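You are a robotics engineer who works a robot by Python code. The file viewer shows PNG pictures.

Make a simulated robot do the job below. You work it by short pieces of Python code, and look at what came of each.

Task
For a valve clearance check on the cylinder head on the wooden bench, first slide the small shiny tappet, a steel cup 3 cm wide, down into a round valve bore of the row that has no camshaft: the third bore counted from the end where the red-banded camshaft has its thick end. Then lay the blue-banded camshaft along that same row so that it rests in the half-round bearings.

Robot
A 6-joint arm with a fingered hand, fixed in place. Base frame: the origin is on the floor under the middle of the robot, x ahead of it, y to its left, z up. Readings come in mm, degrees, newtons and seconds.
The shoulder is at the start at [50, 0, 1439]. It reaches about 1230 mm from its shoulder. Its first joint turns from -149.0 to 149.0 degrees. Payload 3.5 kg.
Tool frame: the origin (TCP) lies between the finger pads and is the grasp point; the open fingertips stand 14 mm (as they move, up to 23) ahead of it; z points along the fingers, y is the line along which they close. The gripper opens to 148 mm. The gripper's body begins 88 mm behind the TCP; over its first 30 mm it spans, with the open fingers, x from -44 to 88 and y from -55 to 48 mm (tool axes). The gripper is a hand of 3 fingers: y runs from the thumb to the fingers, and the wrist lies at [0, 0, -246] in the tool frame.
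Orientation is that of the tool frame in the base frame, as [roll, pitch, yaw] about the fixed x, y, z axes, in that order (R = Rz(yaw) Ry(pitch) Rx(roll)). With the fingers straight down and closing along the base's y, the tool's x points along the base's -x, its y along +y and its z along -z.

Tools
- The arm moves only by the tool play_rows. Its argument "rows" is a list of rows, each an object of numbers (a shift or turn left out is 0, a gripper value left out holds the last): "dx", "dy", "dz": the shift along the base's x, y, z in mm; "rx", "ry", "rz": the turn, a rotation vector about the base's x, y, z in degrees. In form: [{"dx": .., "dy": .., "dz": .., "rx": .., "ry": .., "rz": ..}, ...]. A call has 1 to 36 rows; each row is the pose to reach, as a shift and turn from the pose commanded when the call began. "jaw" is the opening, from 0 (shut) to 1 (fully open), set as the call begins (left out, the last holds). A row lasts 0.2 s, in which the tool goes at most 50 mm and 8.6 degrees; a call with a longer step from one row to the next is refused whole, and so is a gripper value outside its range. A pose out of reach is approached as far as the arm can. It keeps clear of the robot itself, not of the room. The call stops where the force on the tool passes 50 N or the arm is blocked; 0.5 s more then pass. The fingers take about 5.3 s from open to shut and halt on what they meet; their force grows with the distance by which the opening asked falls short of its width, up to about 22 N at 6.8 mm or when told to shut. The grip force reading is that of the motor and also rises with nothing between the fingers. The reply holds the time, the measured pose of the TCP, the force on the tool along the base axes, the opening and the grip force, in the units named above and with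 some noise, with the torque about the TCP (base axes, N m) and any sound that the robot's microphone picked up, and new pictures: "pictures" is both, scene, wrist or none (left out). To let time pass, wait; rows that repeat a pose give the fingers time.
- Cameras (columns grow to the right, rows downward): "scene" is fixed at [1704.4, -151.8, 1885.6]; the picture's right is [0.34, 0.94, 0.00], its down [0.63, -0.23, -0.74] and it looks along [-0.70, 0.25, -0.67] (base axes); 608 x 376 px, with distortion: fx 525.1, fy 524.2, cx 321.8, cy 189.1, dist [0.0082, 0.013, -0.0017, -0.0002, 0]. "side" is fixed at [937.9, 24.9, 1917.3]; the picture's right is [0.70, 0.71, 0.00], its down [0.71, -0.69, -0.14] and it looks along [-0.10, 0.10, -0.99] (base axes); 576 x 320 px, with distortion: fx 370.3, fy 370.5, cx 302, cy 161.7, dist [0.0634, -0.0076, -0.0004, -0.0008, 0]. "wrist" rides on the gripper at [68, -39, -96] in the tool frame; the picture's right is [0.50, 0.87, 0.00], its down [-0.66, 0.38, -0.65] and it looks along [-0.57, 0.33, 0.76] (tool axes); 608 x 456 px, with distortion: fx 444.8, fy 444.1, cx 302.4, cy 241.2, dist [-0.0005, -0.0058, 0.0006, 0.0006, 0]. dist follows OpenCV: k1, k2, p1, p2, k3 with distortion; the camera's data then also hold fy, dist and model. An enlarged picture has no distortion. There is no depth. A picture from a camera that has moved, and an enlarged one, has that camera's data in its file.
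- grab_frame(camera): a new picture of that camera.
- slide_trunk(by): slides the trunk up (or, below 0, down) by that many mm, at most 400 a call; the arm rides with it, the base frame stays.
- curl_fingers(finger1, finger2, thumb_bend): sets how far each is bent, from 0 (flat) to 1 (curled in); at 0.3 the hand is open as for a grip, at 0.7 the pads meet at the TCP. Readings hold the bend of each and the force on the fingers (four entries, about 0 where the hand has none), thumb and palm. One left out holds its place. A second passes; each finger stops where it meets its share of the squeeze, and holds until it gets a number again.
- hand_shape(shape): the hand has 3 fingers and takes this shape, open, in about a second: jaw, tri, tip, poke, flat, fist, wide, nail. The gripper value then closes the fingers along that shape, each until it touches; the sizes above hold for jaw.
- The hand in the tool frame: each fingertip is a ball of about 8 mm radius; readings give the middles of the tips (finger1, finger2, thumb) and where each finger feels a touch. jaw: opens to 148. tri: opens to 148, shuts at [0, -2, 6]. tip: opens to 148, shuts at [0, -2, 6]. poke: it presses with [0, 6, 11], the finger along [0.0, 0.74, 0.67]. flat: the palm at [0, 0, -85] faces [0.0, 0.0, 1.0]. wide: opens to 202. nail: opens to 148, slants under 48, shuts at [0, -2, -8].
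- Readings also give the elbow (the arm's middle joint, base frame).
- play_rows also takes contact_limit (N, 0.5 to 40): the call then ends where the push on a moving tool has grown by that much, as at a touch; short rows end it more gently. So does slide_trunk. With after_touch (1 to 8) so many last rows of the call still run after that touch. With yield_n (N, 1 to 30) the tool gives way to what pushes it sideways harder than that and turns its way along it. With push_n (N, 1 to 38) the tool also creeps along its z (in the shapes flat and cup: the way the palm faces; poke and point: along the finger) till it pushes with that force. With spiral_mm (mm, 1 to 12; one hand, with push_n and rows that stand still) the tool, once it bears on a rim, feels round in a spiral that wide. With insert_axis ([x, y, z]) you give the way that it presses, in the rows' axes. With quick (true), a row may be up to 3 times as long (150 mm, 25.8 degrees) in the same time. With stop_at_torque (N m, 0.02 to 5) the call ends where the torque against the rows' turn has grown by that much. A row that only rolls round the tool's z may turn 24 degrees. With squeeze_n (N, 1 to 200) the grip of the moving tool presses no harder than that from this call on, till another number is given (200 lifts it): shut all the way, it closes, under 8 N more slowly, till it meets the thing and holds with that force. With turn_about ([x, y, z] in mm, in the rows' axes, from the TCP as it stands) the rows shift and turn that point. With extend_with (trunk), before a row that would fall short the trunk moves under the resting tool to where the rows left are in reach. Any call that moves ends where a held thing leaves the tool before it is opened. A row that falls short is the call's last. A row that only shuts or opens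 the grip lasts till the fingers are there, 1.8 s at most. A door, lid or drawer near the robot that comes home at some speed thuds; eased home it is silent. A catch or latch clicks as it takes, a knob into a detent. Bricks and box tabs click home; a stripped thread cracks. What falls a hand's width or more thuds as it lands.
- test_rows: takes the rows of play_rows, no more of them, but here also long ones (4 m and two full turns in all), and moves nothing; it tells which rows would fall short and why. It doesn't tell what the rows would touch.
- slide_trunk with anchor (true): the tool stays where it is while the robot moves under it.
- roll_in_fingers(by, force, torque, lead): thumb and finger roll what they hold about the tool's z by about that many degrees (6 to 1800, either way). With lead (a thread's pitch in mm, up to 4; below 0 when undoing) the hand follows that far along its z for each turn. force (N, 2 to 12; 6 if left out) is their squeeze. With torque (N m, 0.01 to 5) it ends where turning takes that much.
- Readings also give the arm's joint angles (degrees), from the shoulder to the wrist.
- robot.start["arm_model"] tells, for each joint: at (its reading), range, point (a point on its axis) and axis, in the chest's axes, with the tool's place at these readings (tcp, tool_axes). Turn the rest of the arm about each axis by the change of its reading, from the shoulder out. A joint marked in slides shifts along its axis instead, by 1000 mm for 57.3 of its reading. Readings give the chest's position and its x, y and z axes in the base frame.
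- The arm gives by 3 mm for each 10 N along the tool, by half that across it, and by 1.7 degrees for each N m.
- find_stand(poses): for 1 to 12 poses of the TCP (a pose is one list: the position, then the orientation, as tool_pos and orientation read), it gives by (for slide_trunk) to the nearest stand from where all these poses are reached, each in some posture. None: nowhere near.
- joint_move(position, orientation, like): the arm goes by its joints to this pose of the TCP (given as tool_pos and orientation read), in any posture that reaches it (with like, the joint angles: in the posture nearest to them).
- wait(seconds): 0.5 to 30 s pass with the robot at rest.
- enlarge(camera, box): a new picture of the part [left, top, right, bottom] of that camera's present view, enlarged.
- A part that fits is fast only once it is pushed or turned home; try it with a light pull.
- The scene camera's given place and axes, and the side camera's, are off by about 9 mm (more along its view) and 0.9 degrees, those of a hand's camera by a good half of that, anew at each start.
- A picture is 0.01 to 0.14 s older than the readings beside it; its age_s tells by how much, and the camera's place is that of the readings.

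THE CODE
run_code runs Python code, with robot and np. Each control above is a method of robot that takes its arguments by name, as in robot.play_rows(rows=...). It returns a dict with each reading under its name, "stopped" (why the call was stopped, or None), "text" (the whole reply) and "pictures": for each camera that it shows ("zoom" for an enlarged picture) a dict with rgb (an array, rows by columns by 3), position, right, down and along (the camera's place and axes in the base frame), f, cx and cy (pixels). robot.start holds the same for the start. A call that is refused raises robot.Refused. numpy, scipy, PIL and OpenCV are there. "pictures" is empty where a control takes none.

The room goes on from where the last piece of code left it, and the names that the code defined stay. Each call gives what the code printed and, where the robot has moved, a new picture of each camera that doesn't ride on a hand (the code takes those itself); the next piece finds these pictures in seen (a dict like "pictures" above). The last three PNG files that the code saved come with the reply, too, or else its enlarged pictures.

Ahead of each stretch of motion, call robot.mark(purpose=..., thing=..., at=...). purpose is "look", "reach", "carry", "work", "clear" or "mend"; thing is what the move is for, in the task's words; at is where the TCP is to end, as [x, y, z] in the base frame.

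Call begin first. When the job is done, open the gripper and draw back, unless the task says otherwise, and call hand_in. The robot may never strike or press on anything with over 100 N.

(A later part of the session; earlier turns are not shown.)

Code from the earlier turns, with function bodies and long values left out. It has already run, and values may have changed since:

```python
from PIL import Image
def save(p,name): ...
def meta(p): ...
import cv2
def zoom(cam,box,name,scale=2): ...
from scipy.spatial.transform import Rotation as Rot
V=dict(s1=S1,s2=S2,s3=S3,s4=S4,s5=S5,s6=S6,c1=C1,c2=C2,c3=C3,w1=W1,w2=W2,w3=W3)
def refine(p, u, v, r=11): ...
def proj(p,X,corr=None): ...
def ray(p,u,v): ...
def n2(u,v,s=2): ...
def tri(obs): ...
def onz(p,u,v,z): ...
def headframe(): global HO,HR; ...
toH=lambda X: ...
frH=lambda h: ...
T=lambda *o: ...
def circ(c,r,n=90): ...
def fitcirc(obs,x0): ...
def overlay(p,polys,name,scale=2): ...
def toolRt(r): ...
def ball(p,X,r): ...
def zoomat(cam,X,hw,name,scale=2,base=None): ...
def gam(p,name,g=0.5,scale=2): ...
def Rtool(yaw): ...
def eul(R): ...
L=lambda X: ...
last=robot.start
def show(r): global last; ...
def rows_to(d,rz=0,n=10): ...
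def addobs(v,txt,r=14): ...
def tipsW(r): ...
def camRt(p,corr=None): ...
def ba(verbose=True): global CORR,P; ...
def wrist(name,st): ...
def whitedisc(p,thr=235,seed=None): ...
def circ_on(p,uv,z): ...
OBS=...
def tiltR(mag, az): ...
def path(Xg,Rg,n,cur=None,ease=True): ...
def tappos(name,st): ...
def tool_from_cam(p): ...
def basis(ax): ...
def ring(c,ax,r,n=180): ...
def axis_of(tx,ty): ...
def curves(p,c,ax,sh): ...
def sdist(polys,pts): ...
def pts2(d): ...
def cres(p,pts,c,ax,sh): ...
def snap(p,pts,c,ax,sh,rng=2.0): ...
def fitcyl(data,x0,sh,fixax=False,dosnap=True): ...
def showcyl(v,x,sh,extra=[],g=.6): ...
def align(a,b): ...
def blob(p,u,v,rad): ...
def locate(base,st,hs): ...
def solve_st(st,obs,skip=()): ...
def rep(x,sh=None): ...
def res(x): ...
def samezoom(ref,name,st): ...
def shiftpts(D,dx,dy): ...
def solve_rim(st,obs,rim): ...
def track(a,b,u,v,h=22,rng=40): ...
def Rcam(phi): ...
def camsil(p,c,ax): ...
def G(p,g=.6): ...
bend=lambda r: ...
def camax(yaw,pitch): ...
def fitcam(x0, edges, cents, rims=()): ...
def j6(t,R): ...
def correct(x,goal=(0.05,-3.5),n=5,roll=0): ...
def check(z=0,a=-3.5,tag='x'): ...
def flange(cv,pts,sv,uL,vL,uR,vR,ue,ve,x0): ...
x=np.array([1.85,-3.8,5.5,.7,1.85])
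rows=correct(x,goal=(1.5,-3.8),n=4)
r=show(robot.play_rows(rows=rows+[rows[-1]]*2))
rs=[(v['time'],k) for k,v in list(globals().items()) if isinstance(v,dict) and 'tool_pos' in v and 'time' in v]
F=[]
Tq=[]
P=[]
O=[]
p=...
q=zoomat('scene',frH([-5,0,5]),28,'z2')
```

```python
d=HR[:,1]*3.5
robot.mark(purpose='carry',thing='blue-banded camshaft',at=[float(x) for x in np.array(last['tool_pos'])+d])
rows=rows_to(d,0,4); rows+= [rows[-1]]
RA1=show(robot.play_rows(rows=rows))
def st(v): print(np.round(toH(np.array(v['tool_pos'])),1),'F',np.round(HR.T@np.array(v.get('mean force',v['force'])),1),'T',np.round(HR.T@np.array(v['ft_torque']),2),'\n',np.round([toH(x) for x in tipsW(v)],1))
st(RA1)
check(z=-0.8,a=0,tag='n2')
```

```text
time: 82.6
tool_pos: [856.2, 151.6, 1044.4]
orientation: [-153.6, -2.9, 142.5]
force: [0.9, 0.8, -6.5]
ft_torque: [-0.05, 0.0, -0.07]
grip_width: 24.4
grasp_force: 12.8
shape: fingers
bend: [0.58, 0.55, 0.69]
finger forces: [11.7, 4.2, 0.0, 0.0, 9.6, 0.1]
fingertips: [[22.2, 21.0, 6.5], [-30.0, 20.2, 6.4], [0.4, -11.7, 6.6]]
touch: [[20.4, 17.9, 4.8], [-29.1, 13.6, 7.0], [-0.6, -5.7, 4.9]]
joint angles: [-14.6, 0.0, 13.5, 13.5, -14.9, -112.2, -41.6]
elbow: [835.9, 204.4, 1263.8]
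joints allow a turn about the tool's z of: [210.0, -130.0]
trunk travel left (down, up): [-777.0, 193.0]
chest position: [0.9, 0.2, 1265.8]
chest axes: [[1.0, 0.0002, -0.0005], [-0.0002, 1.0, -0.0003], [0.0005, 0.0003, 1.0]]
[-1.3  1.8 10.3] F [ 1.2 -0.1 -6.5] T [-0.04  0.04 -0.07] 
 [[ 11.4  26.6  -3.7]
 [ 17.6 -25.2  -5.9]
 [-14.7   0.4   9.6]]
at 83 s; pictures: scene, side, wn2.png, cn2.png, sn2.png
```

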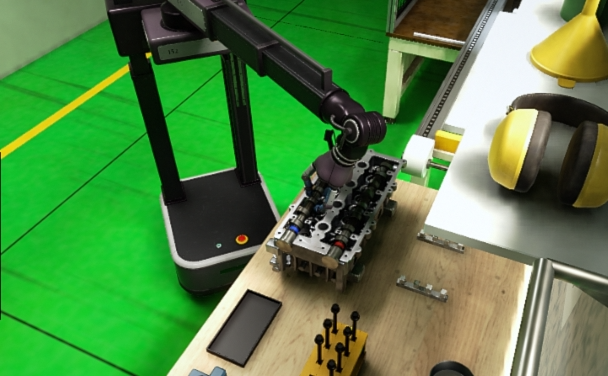

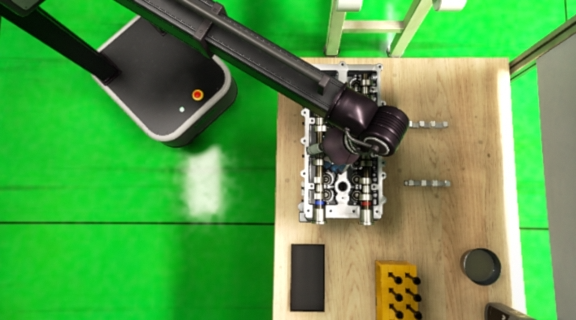

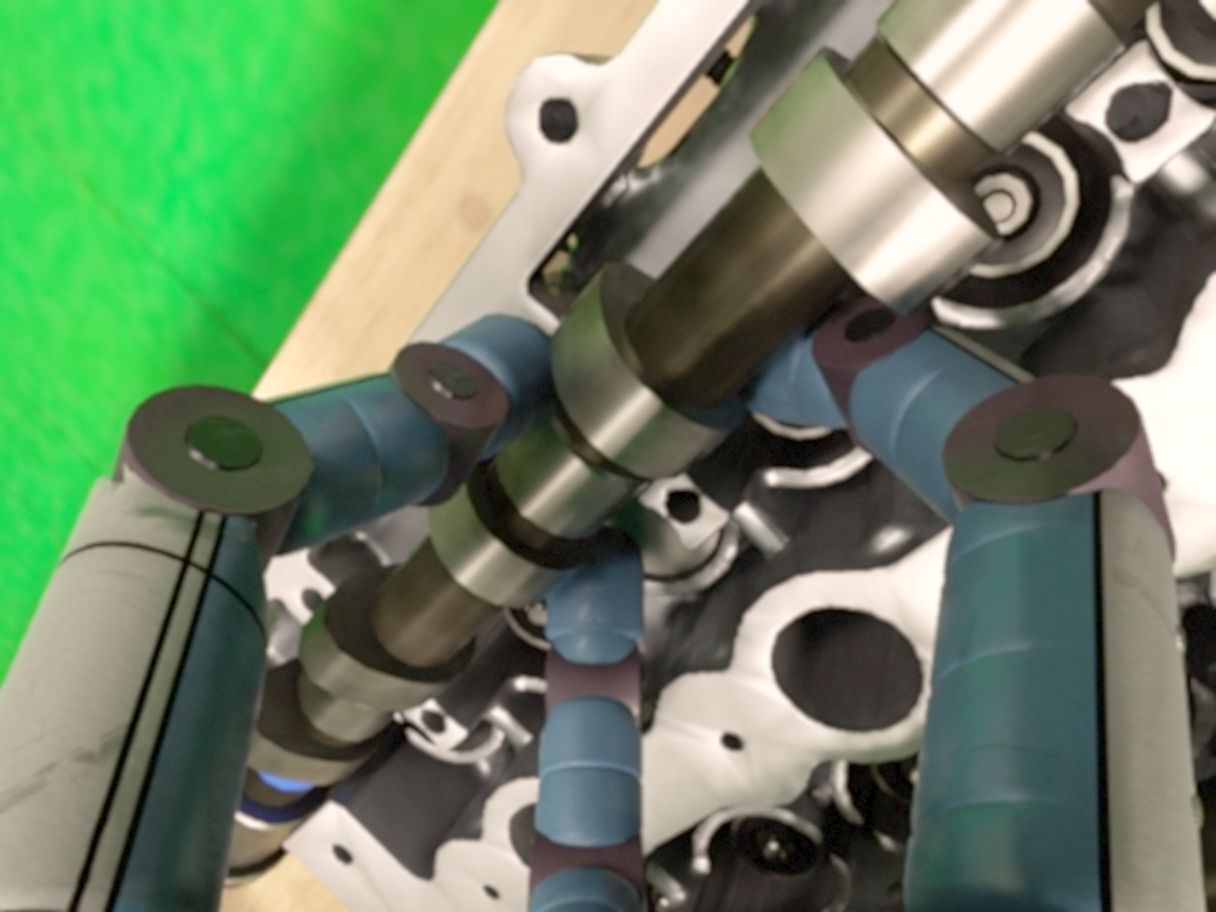

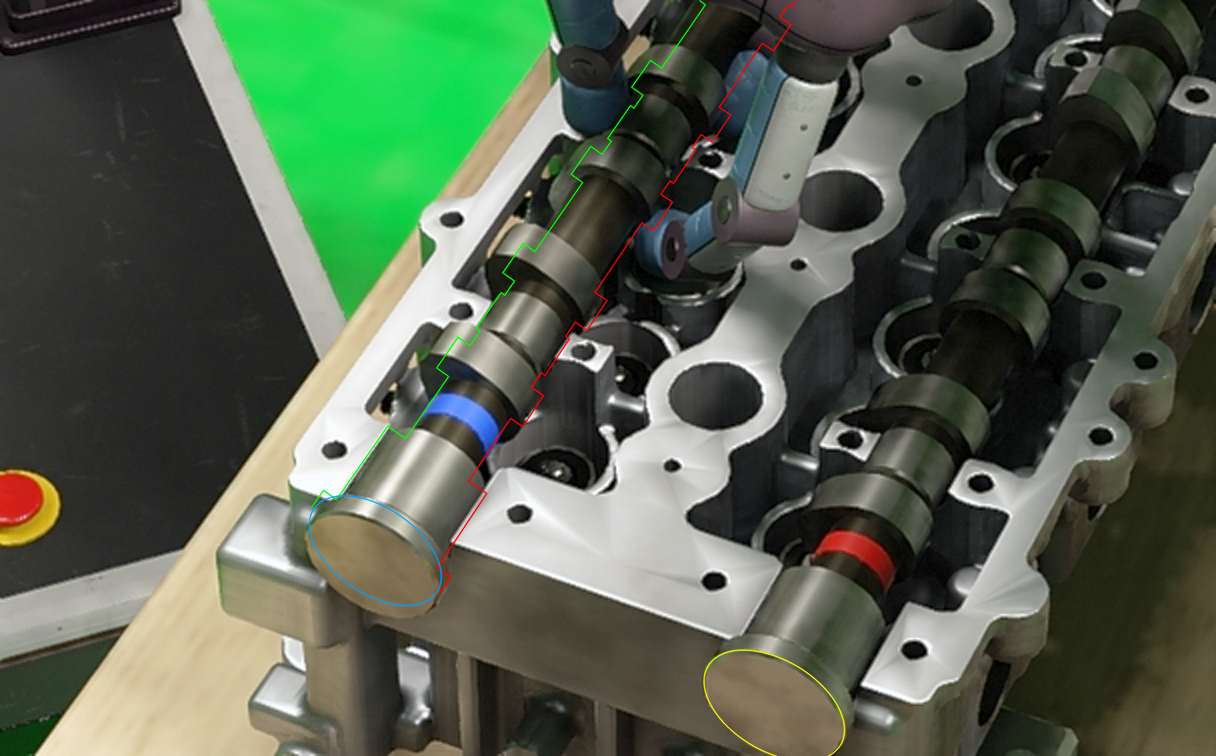

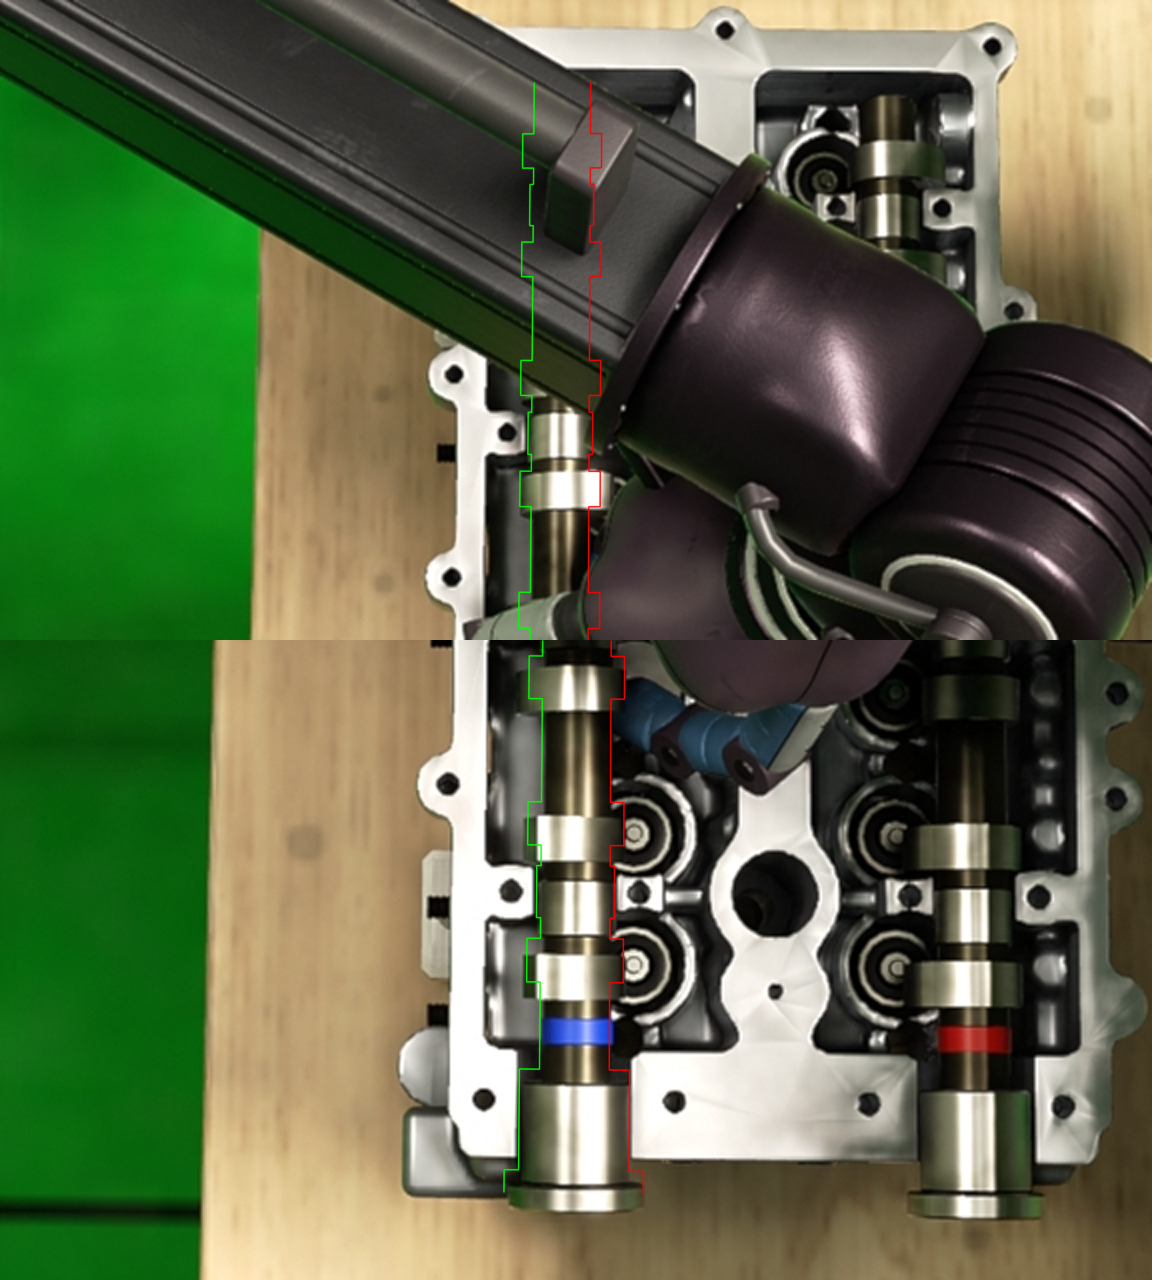

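```python
q=zoomat('scene',frH([0,-20,5]),36,'z2')
c=frH([0,-4.3,-0.8]); c2=frH([0,-4.3,3])
overlay(G(q,.5),camsil(q,c,HR[:,1])+camsil(q,c2,camax(0,1.33)),'z2.png')
q=robot.enlarge(camera='wrist',box=[400,0,608,156])['pictures']['zoom']; gam(q,'z1.png',.6)
```

```text
at 83 s; pictures: z2.png, z1.png
```

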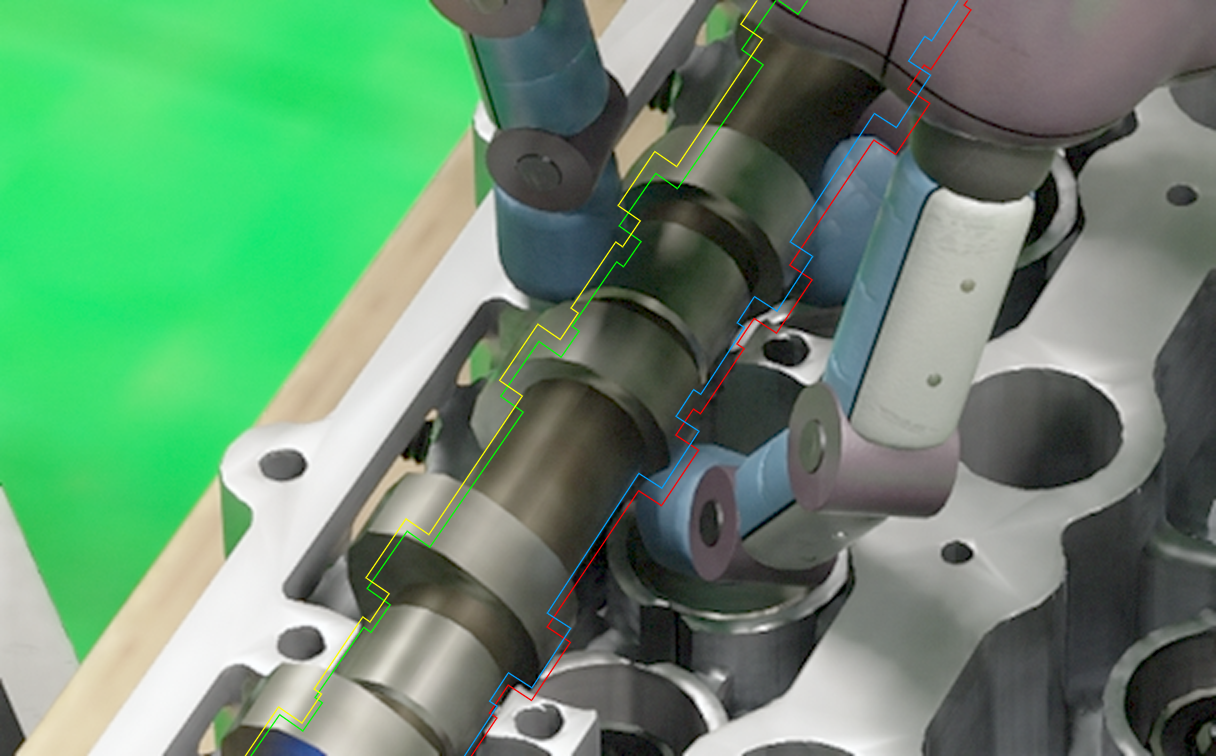

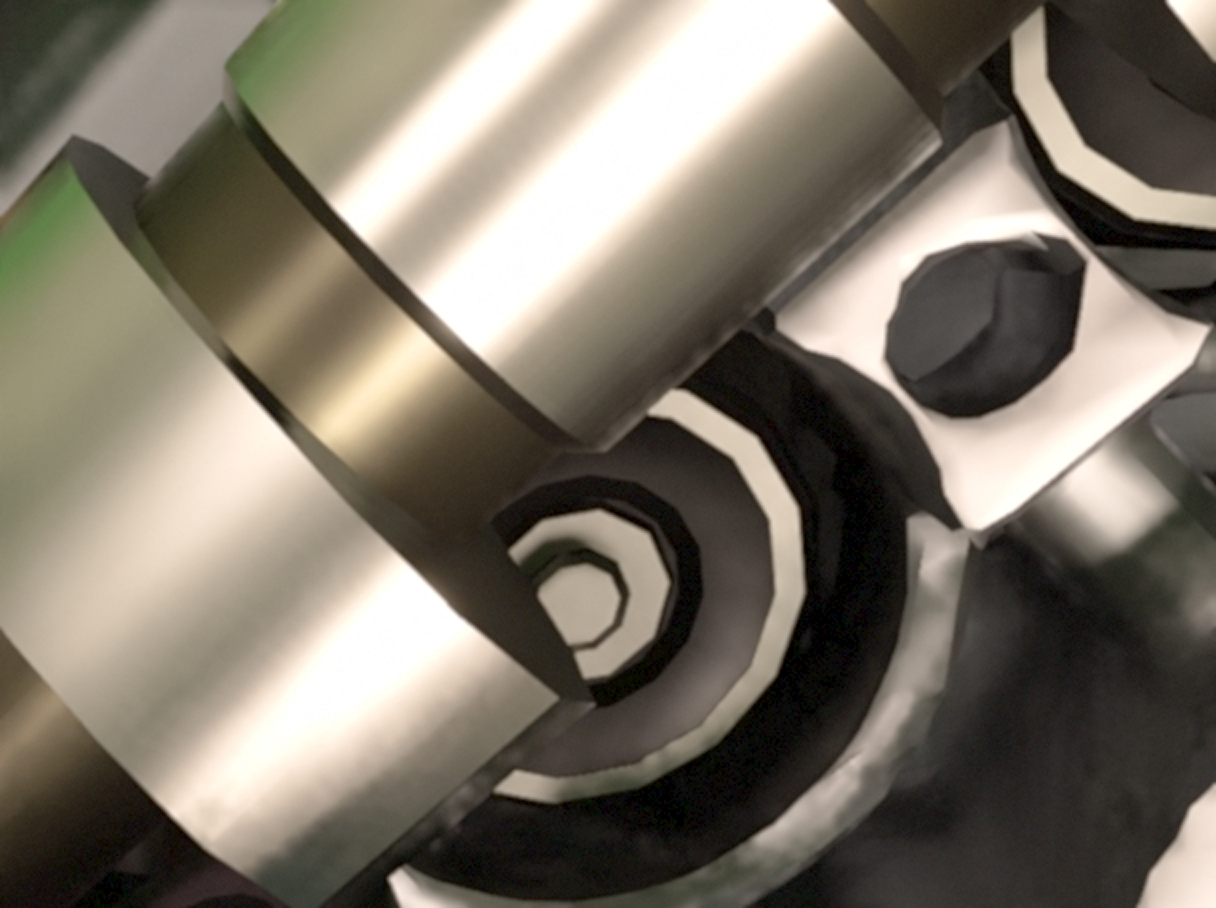

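```python
a_=T('z2',712,522,'sn2a',668,117); b_=T('z2',813,445,'sn2a',742,129)
print(a_,b_)
for x in (a_,b_):
    X=x[0] if isinstance(x,tuple) else x
    print(toH(X))
R,t=toolRt(last)
tt=frH([0.0,1.8,10.4])
def tp(R,t,r1,r2,rt): return np.round([toH(t+R@np.array(v)) for v in ([.866*r1,.5*r1,6.5],[-.866*r2,.5*r2,6.5],[0,-rt,6.5])],1)
print(tp(R,tt,40,41,21))
for dyaw,db,da in [(-7.5,3.5,-3),(-9,3.5,-3),(-10,4,-4)]:
    Rn=Rot.from_rotvec([0,0,np.radians(dyaw)]).as_matrix()@R; tn=tt+HR@[db,da,0]
    print(dyaw,db,j6(tn,Rn),'\n',tp(Rn,tn,40,41,21))
```

```text
(array([ 906.57,  139.52, 1041.37]), [0.36, 0.36]) (array([ 923.7 ,  147.94, 1068.64]), [0.22, 0.22])
[ 25.79 -42.37   7.27]
[ 43.86 -48.51  34.54]
[[ 10.2  38.8  -2.5]
 [ 19.9 -30.6  -6.3]
 [-21.5  -1.2  13.9]]
-7.5 3.5 -113.84121590158232 
 [[ 18.5  34.2  -2.5]
 [ 19.  -35.9  -6.3]
 [-18.2  -1.4  13.9]]
-9 3.5 -114.11356319285865 
 [[ 19.4  33.8  -2.5]
 [ 18.1 -36.3  -6.3]
 [-18.2  -0.8  13.9]]
-10 4 -114.28046128724391 
 [[ 20.5  32.5  -2.5]
 [ 18.  -37.5  -6.3]
 [-17.7  -1.5  13.9]]
at 83 s; pictures: none, as the robot has not moved
```

```python
R,t=toolRt(last); d=HR@[3.5,-2.5,0]
robot.mark(purpose='carry',thing='blue-banded camshaft',at=[float(x) for x in t+d])
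Rn=Rot.from_rotvec([0,0,np.radians(-7.3)]).as_matrix()@Rot.from_rotvec(HR[:,1]*np.radians(-1.5)).as_matrix()@R
rows=path(t+d,Rn,6); print(robot.test_rows(rows=rows)['text'],rows[-1])
RA2=show(robot.curl_fingers(finger1=bend(39),finger2=bend(41),thumb_bend=bend(22))); st(RA2)
if abs(RA2['force'][2])<12:
    RA3=show(robot.play_rows(rows=rows)); st(RA3)
check(z=-0.8,a=-4.3,tag='n3')
```

```text
every row is in reach
fingertips at the last pose, as now bent (base frame): [[856.0, 178.0, 1026.0], [892.0, 141.0, 1024.0], [851.0, 142.0, 1038.0]] {'dx': 4.243340468709334, 'dy': 0.7028952031515701, 'dz': -2.7979242140207834, 'rx': 0.9905371546185759, 'ry': -1.1277775388677633, 'rz': -7.299582824410415}
time: 84.0
tool_pos: [855.3, 150.9, 1041.9]
orientation: [-153.8, -2.7, 142.3]
force: [-1.9, 1.7, 0.1]
mean force: [1.0, 0.52, -1.11]
ft_torque: [0.0, -0.11, -0.09]
grip_width: 37.6
grasp_force: 4.2
shape: fingers
bend: [0.57, 0.57, 0.62]
finger forces: [3.0, 5.4, 0.0, 0.0, 0.1, 0.0]
fingertips: [[22.2, 23.9, 5.4], [-24.0, 22.1, 6.0], [0.6, -24.0, 5.6]]
touch: [[23.7, 16.9, 4.7], [-39.6, 36.7, -12.5], -]
joint angles: [-14.6, 0.0, 13.5, 13.5, -14.8, -112.0, -41.2]
elbow: [833.3, 206.0, 1262.0]
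trunk travel left (down, up): [-777.0, 193.0]
chest position: [1.6, 0.6, 1264.0]
chest axes: [[1.0, 0.0005, -0.0001], [-0.0005, 1.0, -0.0001], [0.0001, 0.0001, 1.0]]
[-2.5  1.9  7.8] F [ 1.1 -0.3 -1.1] T [-0.08 -0.08 -0.09] 
 [[ 13.5  27.1  -6.5]
 [ 17.6 -19.   -8.5]
 [-26.3  -0.8  13.4]]
time: 85.4
tool_pos: [857.8, 149.9, 1041.0]
orientation: [-154.0, -2.4, 139.7]
force: [-2.5, -0.5, 0.7]
ft_torque: [-0.01, -0.11, -0.05]
grip_width: 39.1
grasp_force: 2.6
shape: fingers
bend: [0.58, 0.56, 0.62]
finger forces: [0.5, 4.2, 0.0, 0.0, 0.0, 0.0]
fingertips: [[21.0, 26.4, 5.7], [-27.0, 22.2, 7.7], [0.1, -23.0, 7.1]]
touch: [[20.0, 19.0, 4.2], [-42.7, 37.3, -12.7], -]
joint angles: [-14.2, 0.0, 13.6, 13.6, -14.0, -112.3, -38.7]
elbow: [840.9, 199.3, 1260.3]
joints allow a turn about the tool's z of: [210.0, -130.0]
trunk travel left (down, up): [-777.0, 193.0]
chest position: [-0.2, 1.1, 1262.0]
chest axes: [[1.0, 0.0006, 0.0004], [-0.0006, 1.0, -0.0002], [-0.0004, 0.0002, 1.0]]
stopped in row 3: the held thing left the tool; the commanded pose is now the measured one
[-1.4 -0.6  6.9] F [-2.1  1.4  0.7] T [-0.08 -0.07 -0.05] 
 [[ 18.   22.8  -8.9]
 [ 17.3 -25.4 -10.9]
 [-25.1  -2.6  10.6]]
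at 85 s; pictures: scene, side, wn3.png, cn3.png, sn3.png
```

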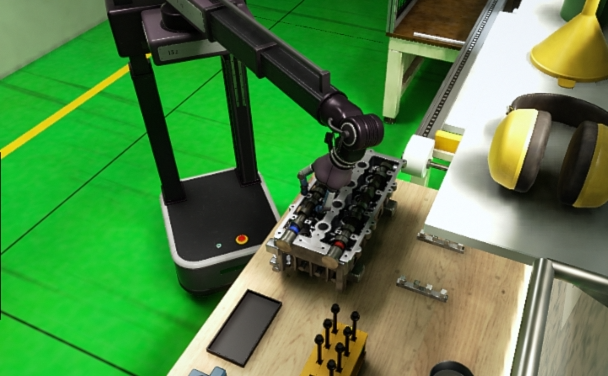

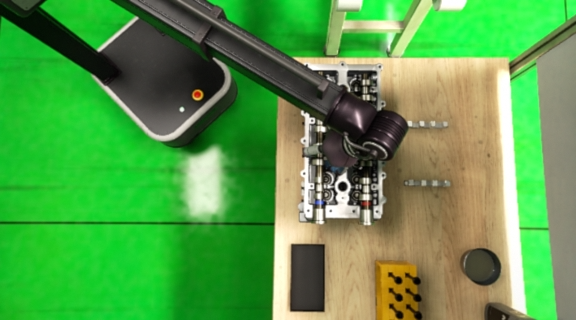

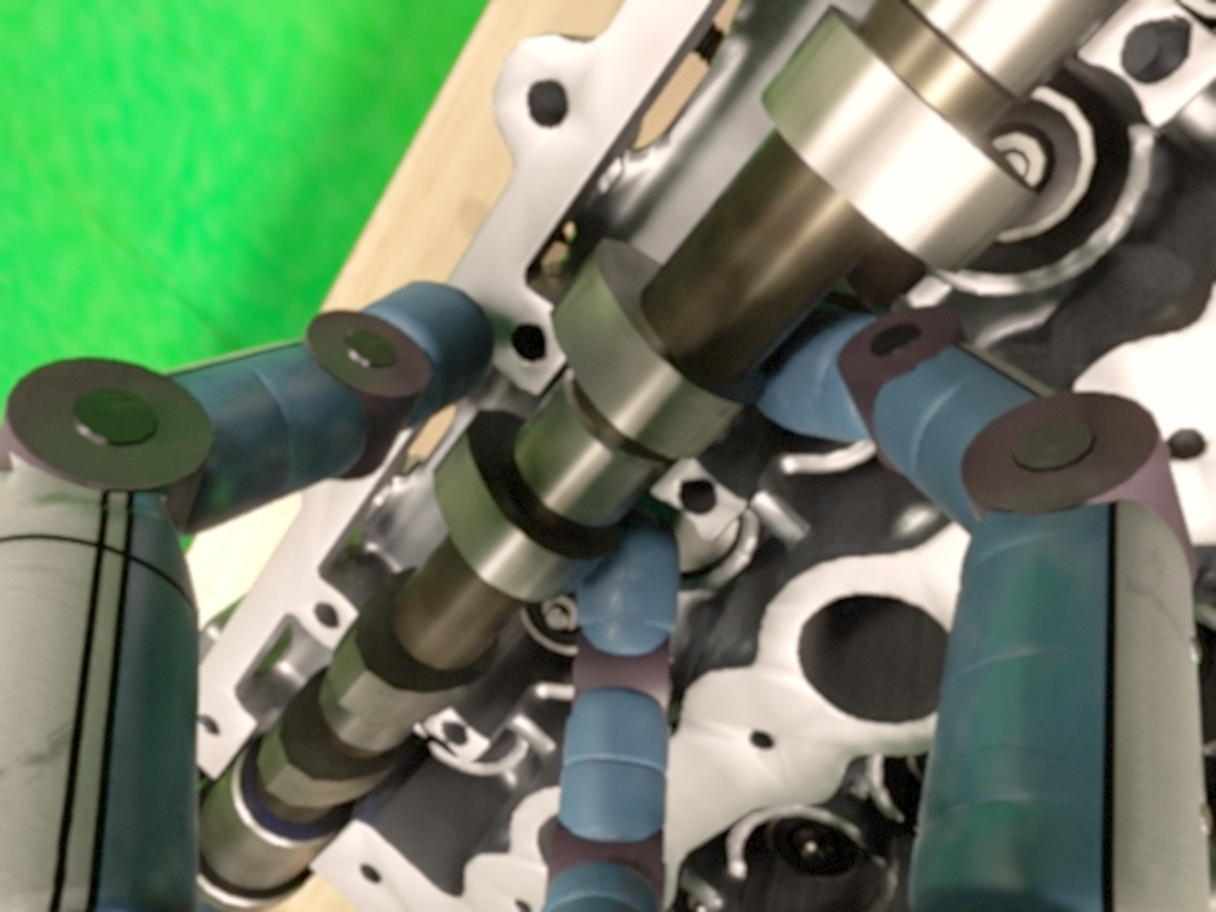

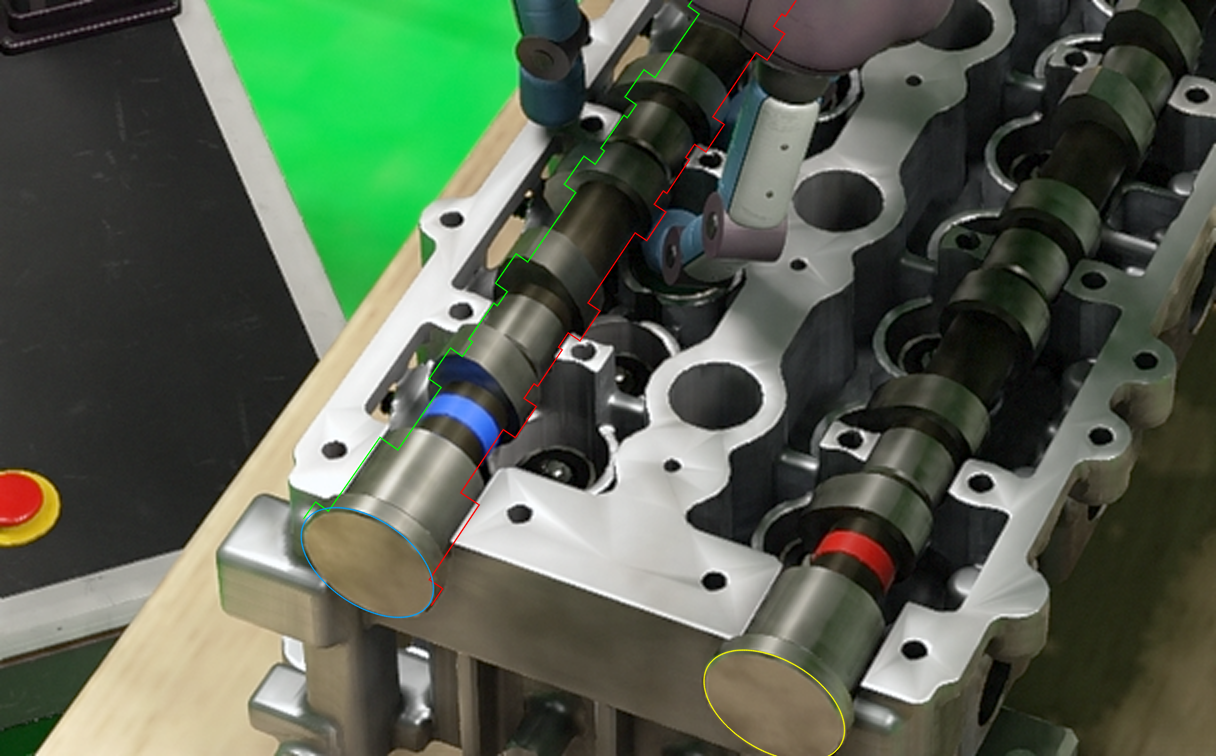

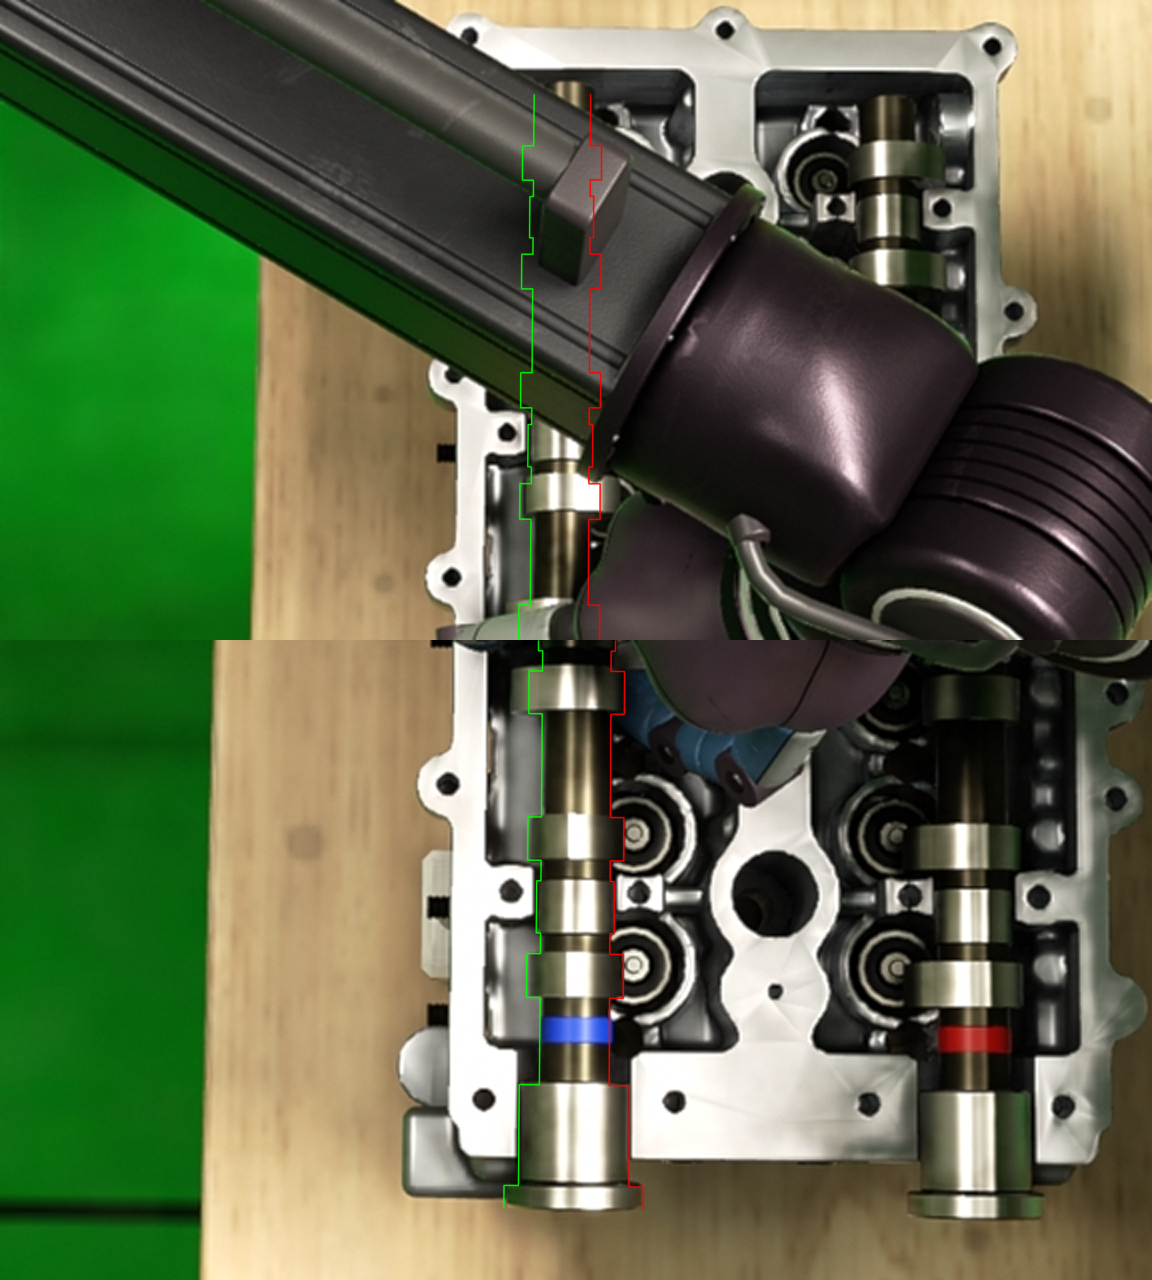

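```python
R,t=toolRt(last)
print([np.round(toH(t+R@np.array(x)),1) for x in last['touch'] if x is not None and not isinstance(x,str)])
q=zoomat('scene',frH([0,-20,5]),36,'z2')
c=frH([0,-4.3,-0.8]); c2=frH([0,-4.3,3])
overlay(G(q,.5),camsil(q,c,HR[:,1])+camsil(q,c2,camax(0,1.33)),'z2.png')
q=zoomat('side',frH([55,175,5]),40,'z3'); gam(q,'z3.png',.7)
q=zoomat('scene',frH([50,150,5]),60,'z4'); overlay(G(q,.6),camsil(q,c,HR[:,1]),'z4.png')
# earlier views that show the far end of the empty row
X=frH([0,175,-10])
for k,v in V.items():
    try:
        u=proj(v,X); h,w=v['rgb'].shape[:2]; D=(X-np.array(v['position']))@np.array(v['along'])
        if D>0 and 0<u[0]<w and 0<u[1]<h: print(k,v['cam'],np.round(u),round(v['f']/D,2))
    except Exception as e: pass
```

```text
[array([12.1, 21.1, -4.4]), array([ 41.1, -39.6,   0.2])]
s3 side [178. 128.] 1.79
c2 scene [258.  99.] 1.62
w2 wrist [604.  95.] 3.02
w3 wrist [288. 148.] 2.75
s8 side [501. 262.] 1.44
w0 wrist [352. 212.] 1.33
s9 side [297.  83.] 0.41
wa wrist [503. 377.] 0.91
wa2 wrist [458. 270.] 2.12
wi wrist [539. 310.] 1.73
wj wrist [554. 351.] 1.85
wk wrist [561. 364.] 1.9
wl wrist [559. 364.] 1.89
s17 side [147.  52.] 0.68
c36 scene [385. 107.] 0.98
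s18 side [289.  56.] 0.7
s20 side [279.  94.] 1.44
s22 side [280.  85.] 1.44
sx side [280.  85.] 1.44
sxb side [280.  85.] 1.44
sy side [280.  85.] 1.44
syb side [280.  85.] 1.44
s23 side [178. 159.] 2.14
c39 scene [332. 170.] 2.13
sz side [280.  85.] 1.44
szb side [280.  85.] 1.44
s26 side [164. 182.] 2.4
saa side [280.  85.] 1.44
saab side [280.  85.] 1.44
sn1 side [280.  85.] 1.44
sn1b side [280.  85.] 1.44
sn2 side [280.  85.] 1.44
sn2b side [280.  85.] 1.44
sn3 side [280.  85.] 1.44
sn3b side [280.  85.] 1.44
z3 side [125. 173.] 2.88
z4 scene [231. 157.] 1.95
at 85 s; pictures: z2.png, z3.png, z4.png
```

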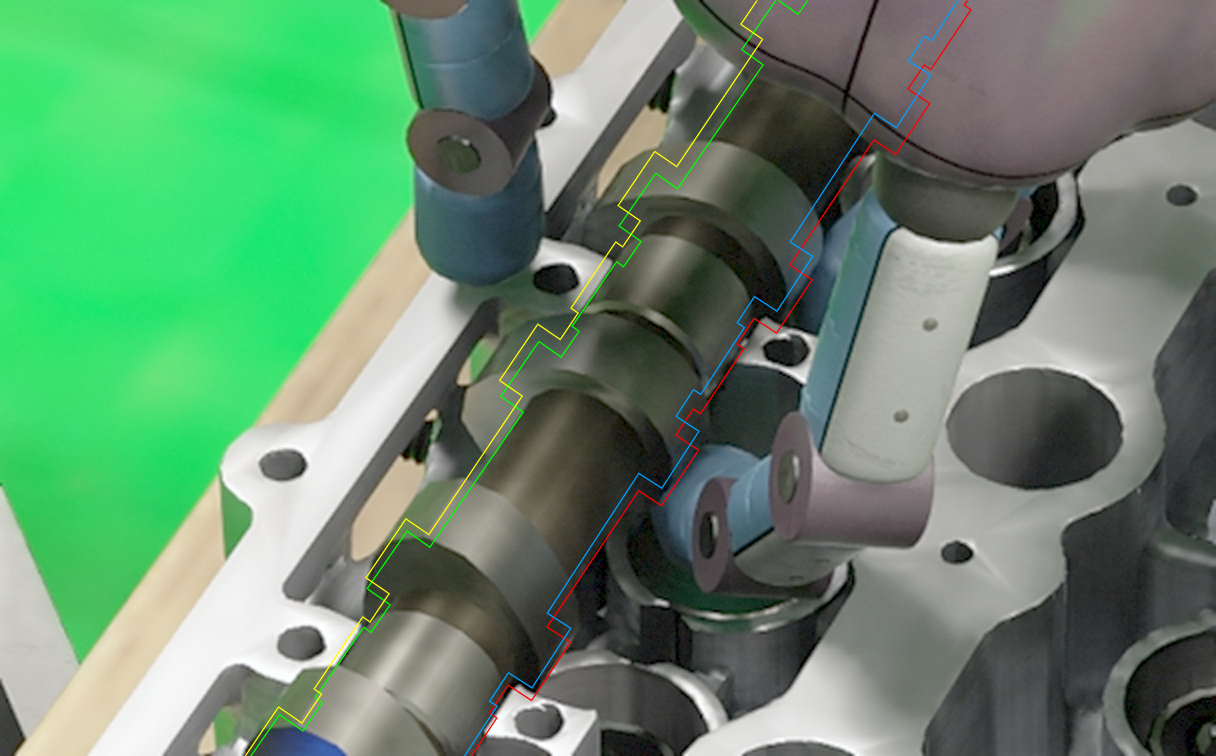

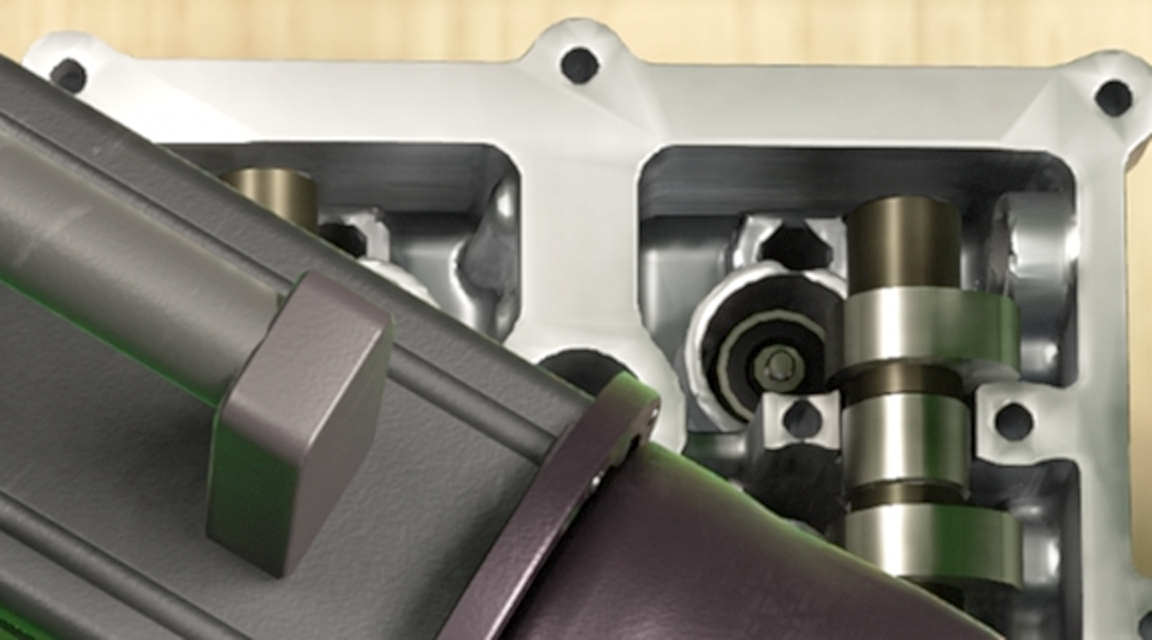

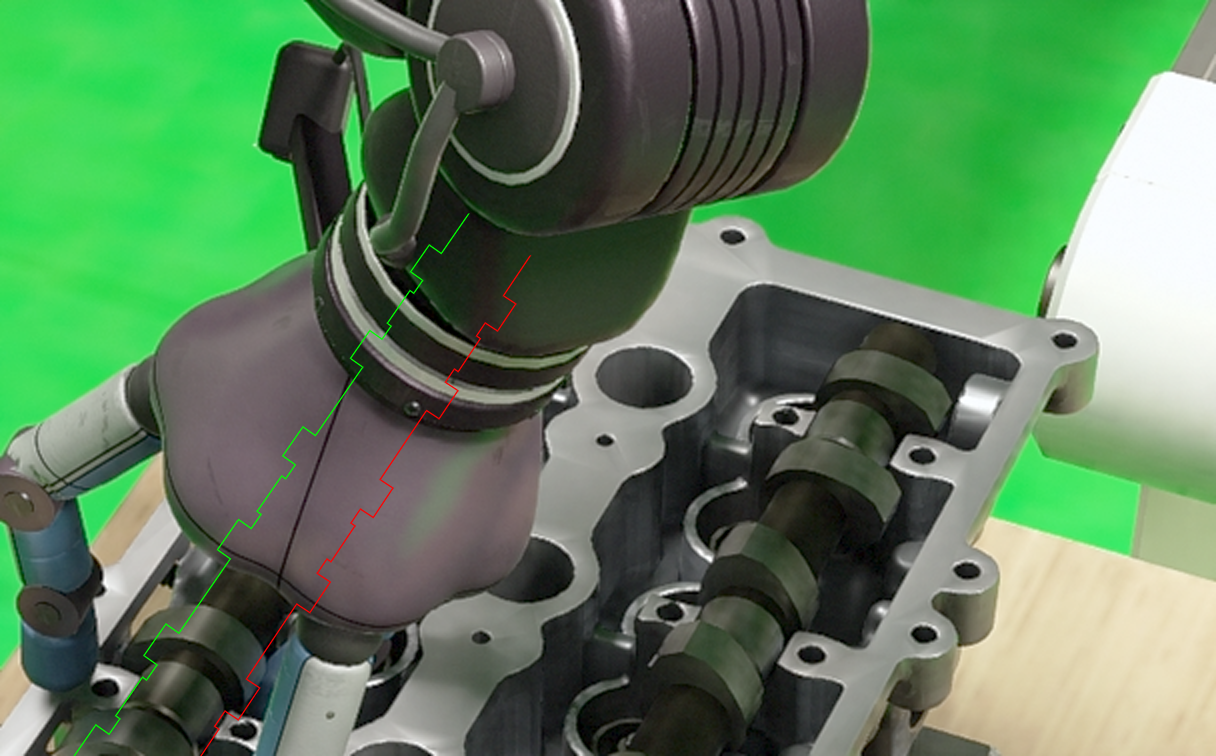

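```python
print(type(P), P if not isinstance(P,dict) else {k:np.round(toH(v),1).tolist() for k,v in P.items()})
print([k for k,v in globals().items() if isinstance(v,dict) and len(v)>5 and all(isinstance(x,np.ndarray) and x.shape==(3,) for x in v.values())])
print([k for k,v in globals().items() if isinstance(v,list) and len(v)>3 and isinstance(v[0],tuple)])
for nm,(u,v) in dict(red=(904,196),blue=(266,168)).items():
    for z in (8.6,12,16): print(nm,z,np.round(toH(onz(V['z3'],*n2(u,v),HO[2]+z)),2))
print('edges',[np.round(toH(onz(V['z3'],*n2(u,v),HO[2]+z)),2) for u,v,z in [(847,240,0),(960,240,0),(318,200,3)]])
Image.fromarray(cv2.resize(G(V['w3'],.6)['rgb'],None,fx=2,fy=2,interpolation=cv2.INTER_CUBIC)).save('z1.png')
q=zoomat('side',frH([55,-145,5]),40,'z5')
```

```text
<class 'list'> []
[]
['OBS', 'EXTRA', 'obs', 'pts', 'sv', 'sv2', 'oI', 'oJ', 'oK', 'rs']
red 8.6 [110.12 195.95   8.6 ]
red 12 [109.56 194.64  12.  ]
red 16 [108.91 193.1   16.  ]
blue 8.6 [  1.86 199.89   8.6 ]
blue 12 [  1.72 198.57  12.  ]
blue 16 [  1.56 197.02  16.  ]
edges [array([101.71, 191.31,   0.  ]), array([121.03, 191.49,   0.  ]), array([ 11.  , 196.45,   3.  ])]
at 85 s; pictures: z1.png, z5.png
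```

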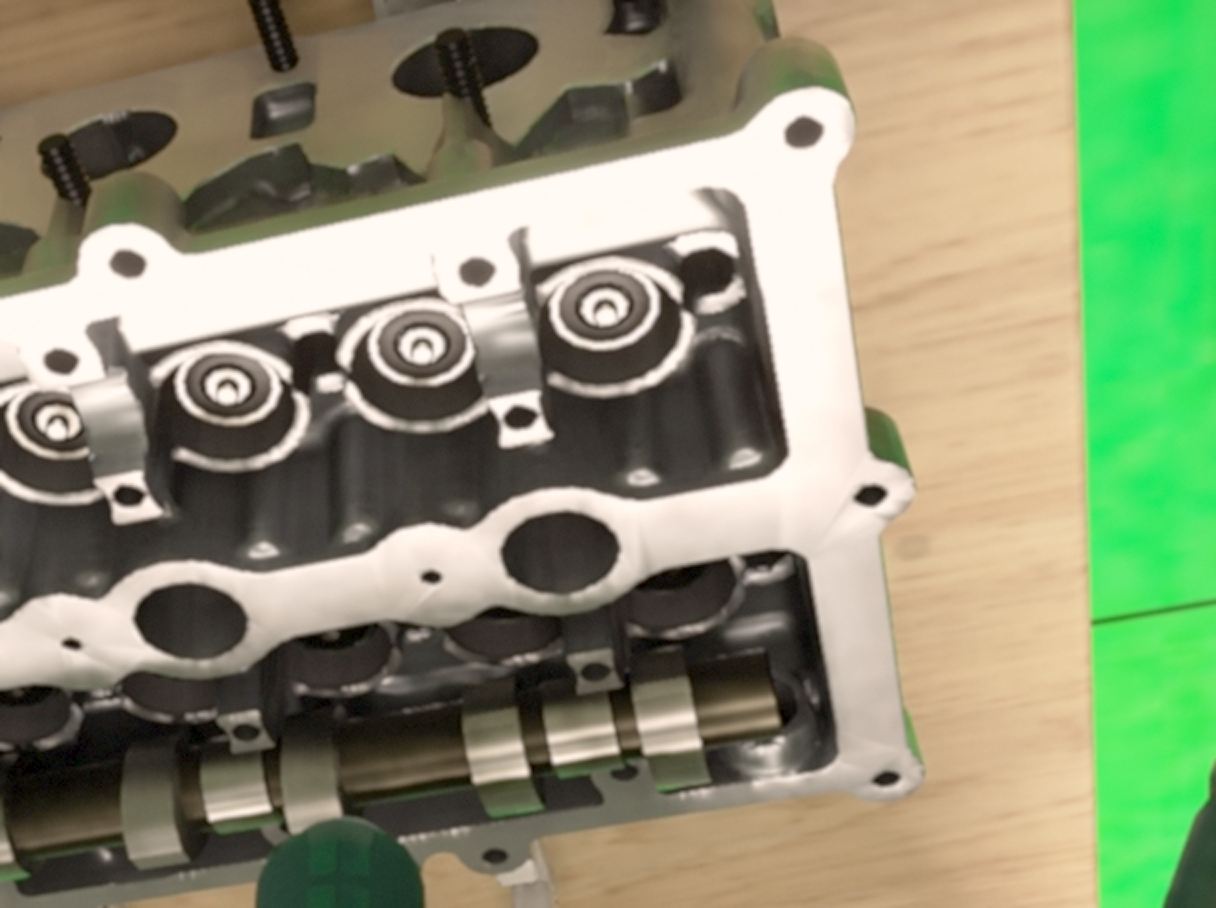

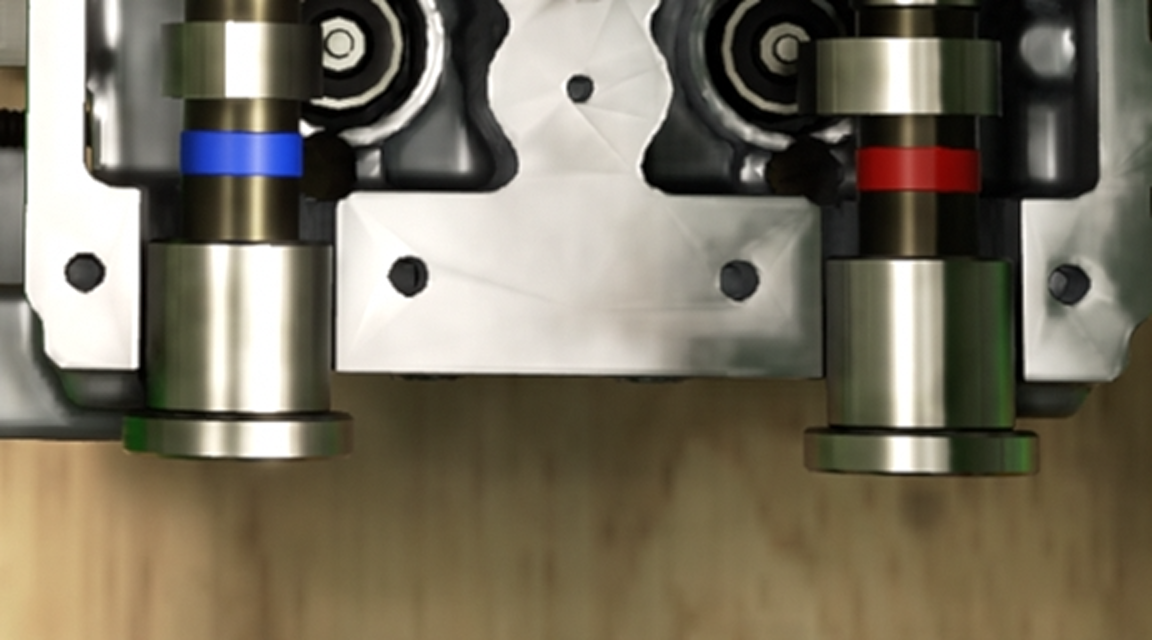

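```python
def ov2(p,groups,name,scale=2):
    im=cv2.resize(p['rgb'],None,fx=scale,fy=scale,interpolation=cv2.INTER_CUBIC).copy()
    for col,polys in groups:
        for pl in polys:
            if len(pl)==0: continue
            uv=(proj(p,np.atleast_2d(pl))+.5)*scale-.5
            for x in uv: cv2.circle(im,tuple(int(round(a*16)) for a in x),16,col,-1,cv2.LINE_AA,4)
    Image.fromarray(im).save(name)
RIMS=[(-163.4,18.7),(-129.4,15.3),(-87.2,10.9),(-72.6,10.9),(-25.3,13.5),(-13.1,13.5),(-7.3,10.9),(7.3,10.9),(13.1,13.5),(25.3,13.5),(54.6,13.5),(66.8,13.5),(72.6,10.9),(87.2,10.9)]
def rims(p,c,ax):
    t=camRt(p)[1]; out=[]
    for s_,r_ in RIMS:
        X=c+ax*s_; Q=ring(X,ax,r_,60); out.append(Q[np.einsum('ij,ij->i',Q-X,t-Q)>0])
    return out
cS=frH([0.3,-3.7,-0.8]); cT=frH([0.7,-3.7,2.1]); axT=camax(0.27,1.12)
q=zoomat('scene',frH([0,-35,5]),32,'z2'); ov2(G(q,.45),[((0,255,0),rims(q,cS,HR[:,1])),((255,0,0),rims(q,cT,axT))],'z2.png')
q=zoomat('scene',frH([111.6,-35,5]),32,'z6'); ov2(G(q,.45),[((0,255,0),rims(q,frH([111.6,-5,-.8]),HR[:,1]))],'z6.png')
print(OBS[:3] if not isinstance(OBS[0][1],dict) else [(o[0],o[2:]) for o in OBS[:3]])
```

```text
[('L1', 's1', np.float64(109.83484455958549), np.float64(59.408822682786415)), ('L1', 's2', np.float64(110.19501166861144), np.float64(281.37397899649943)), ('L1', 'w1', np.float64(206.2727895819054), np.float64(121.04163810829336))]
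at 85 s; pictures: z2.png, z6.png
```

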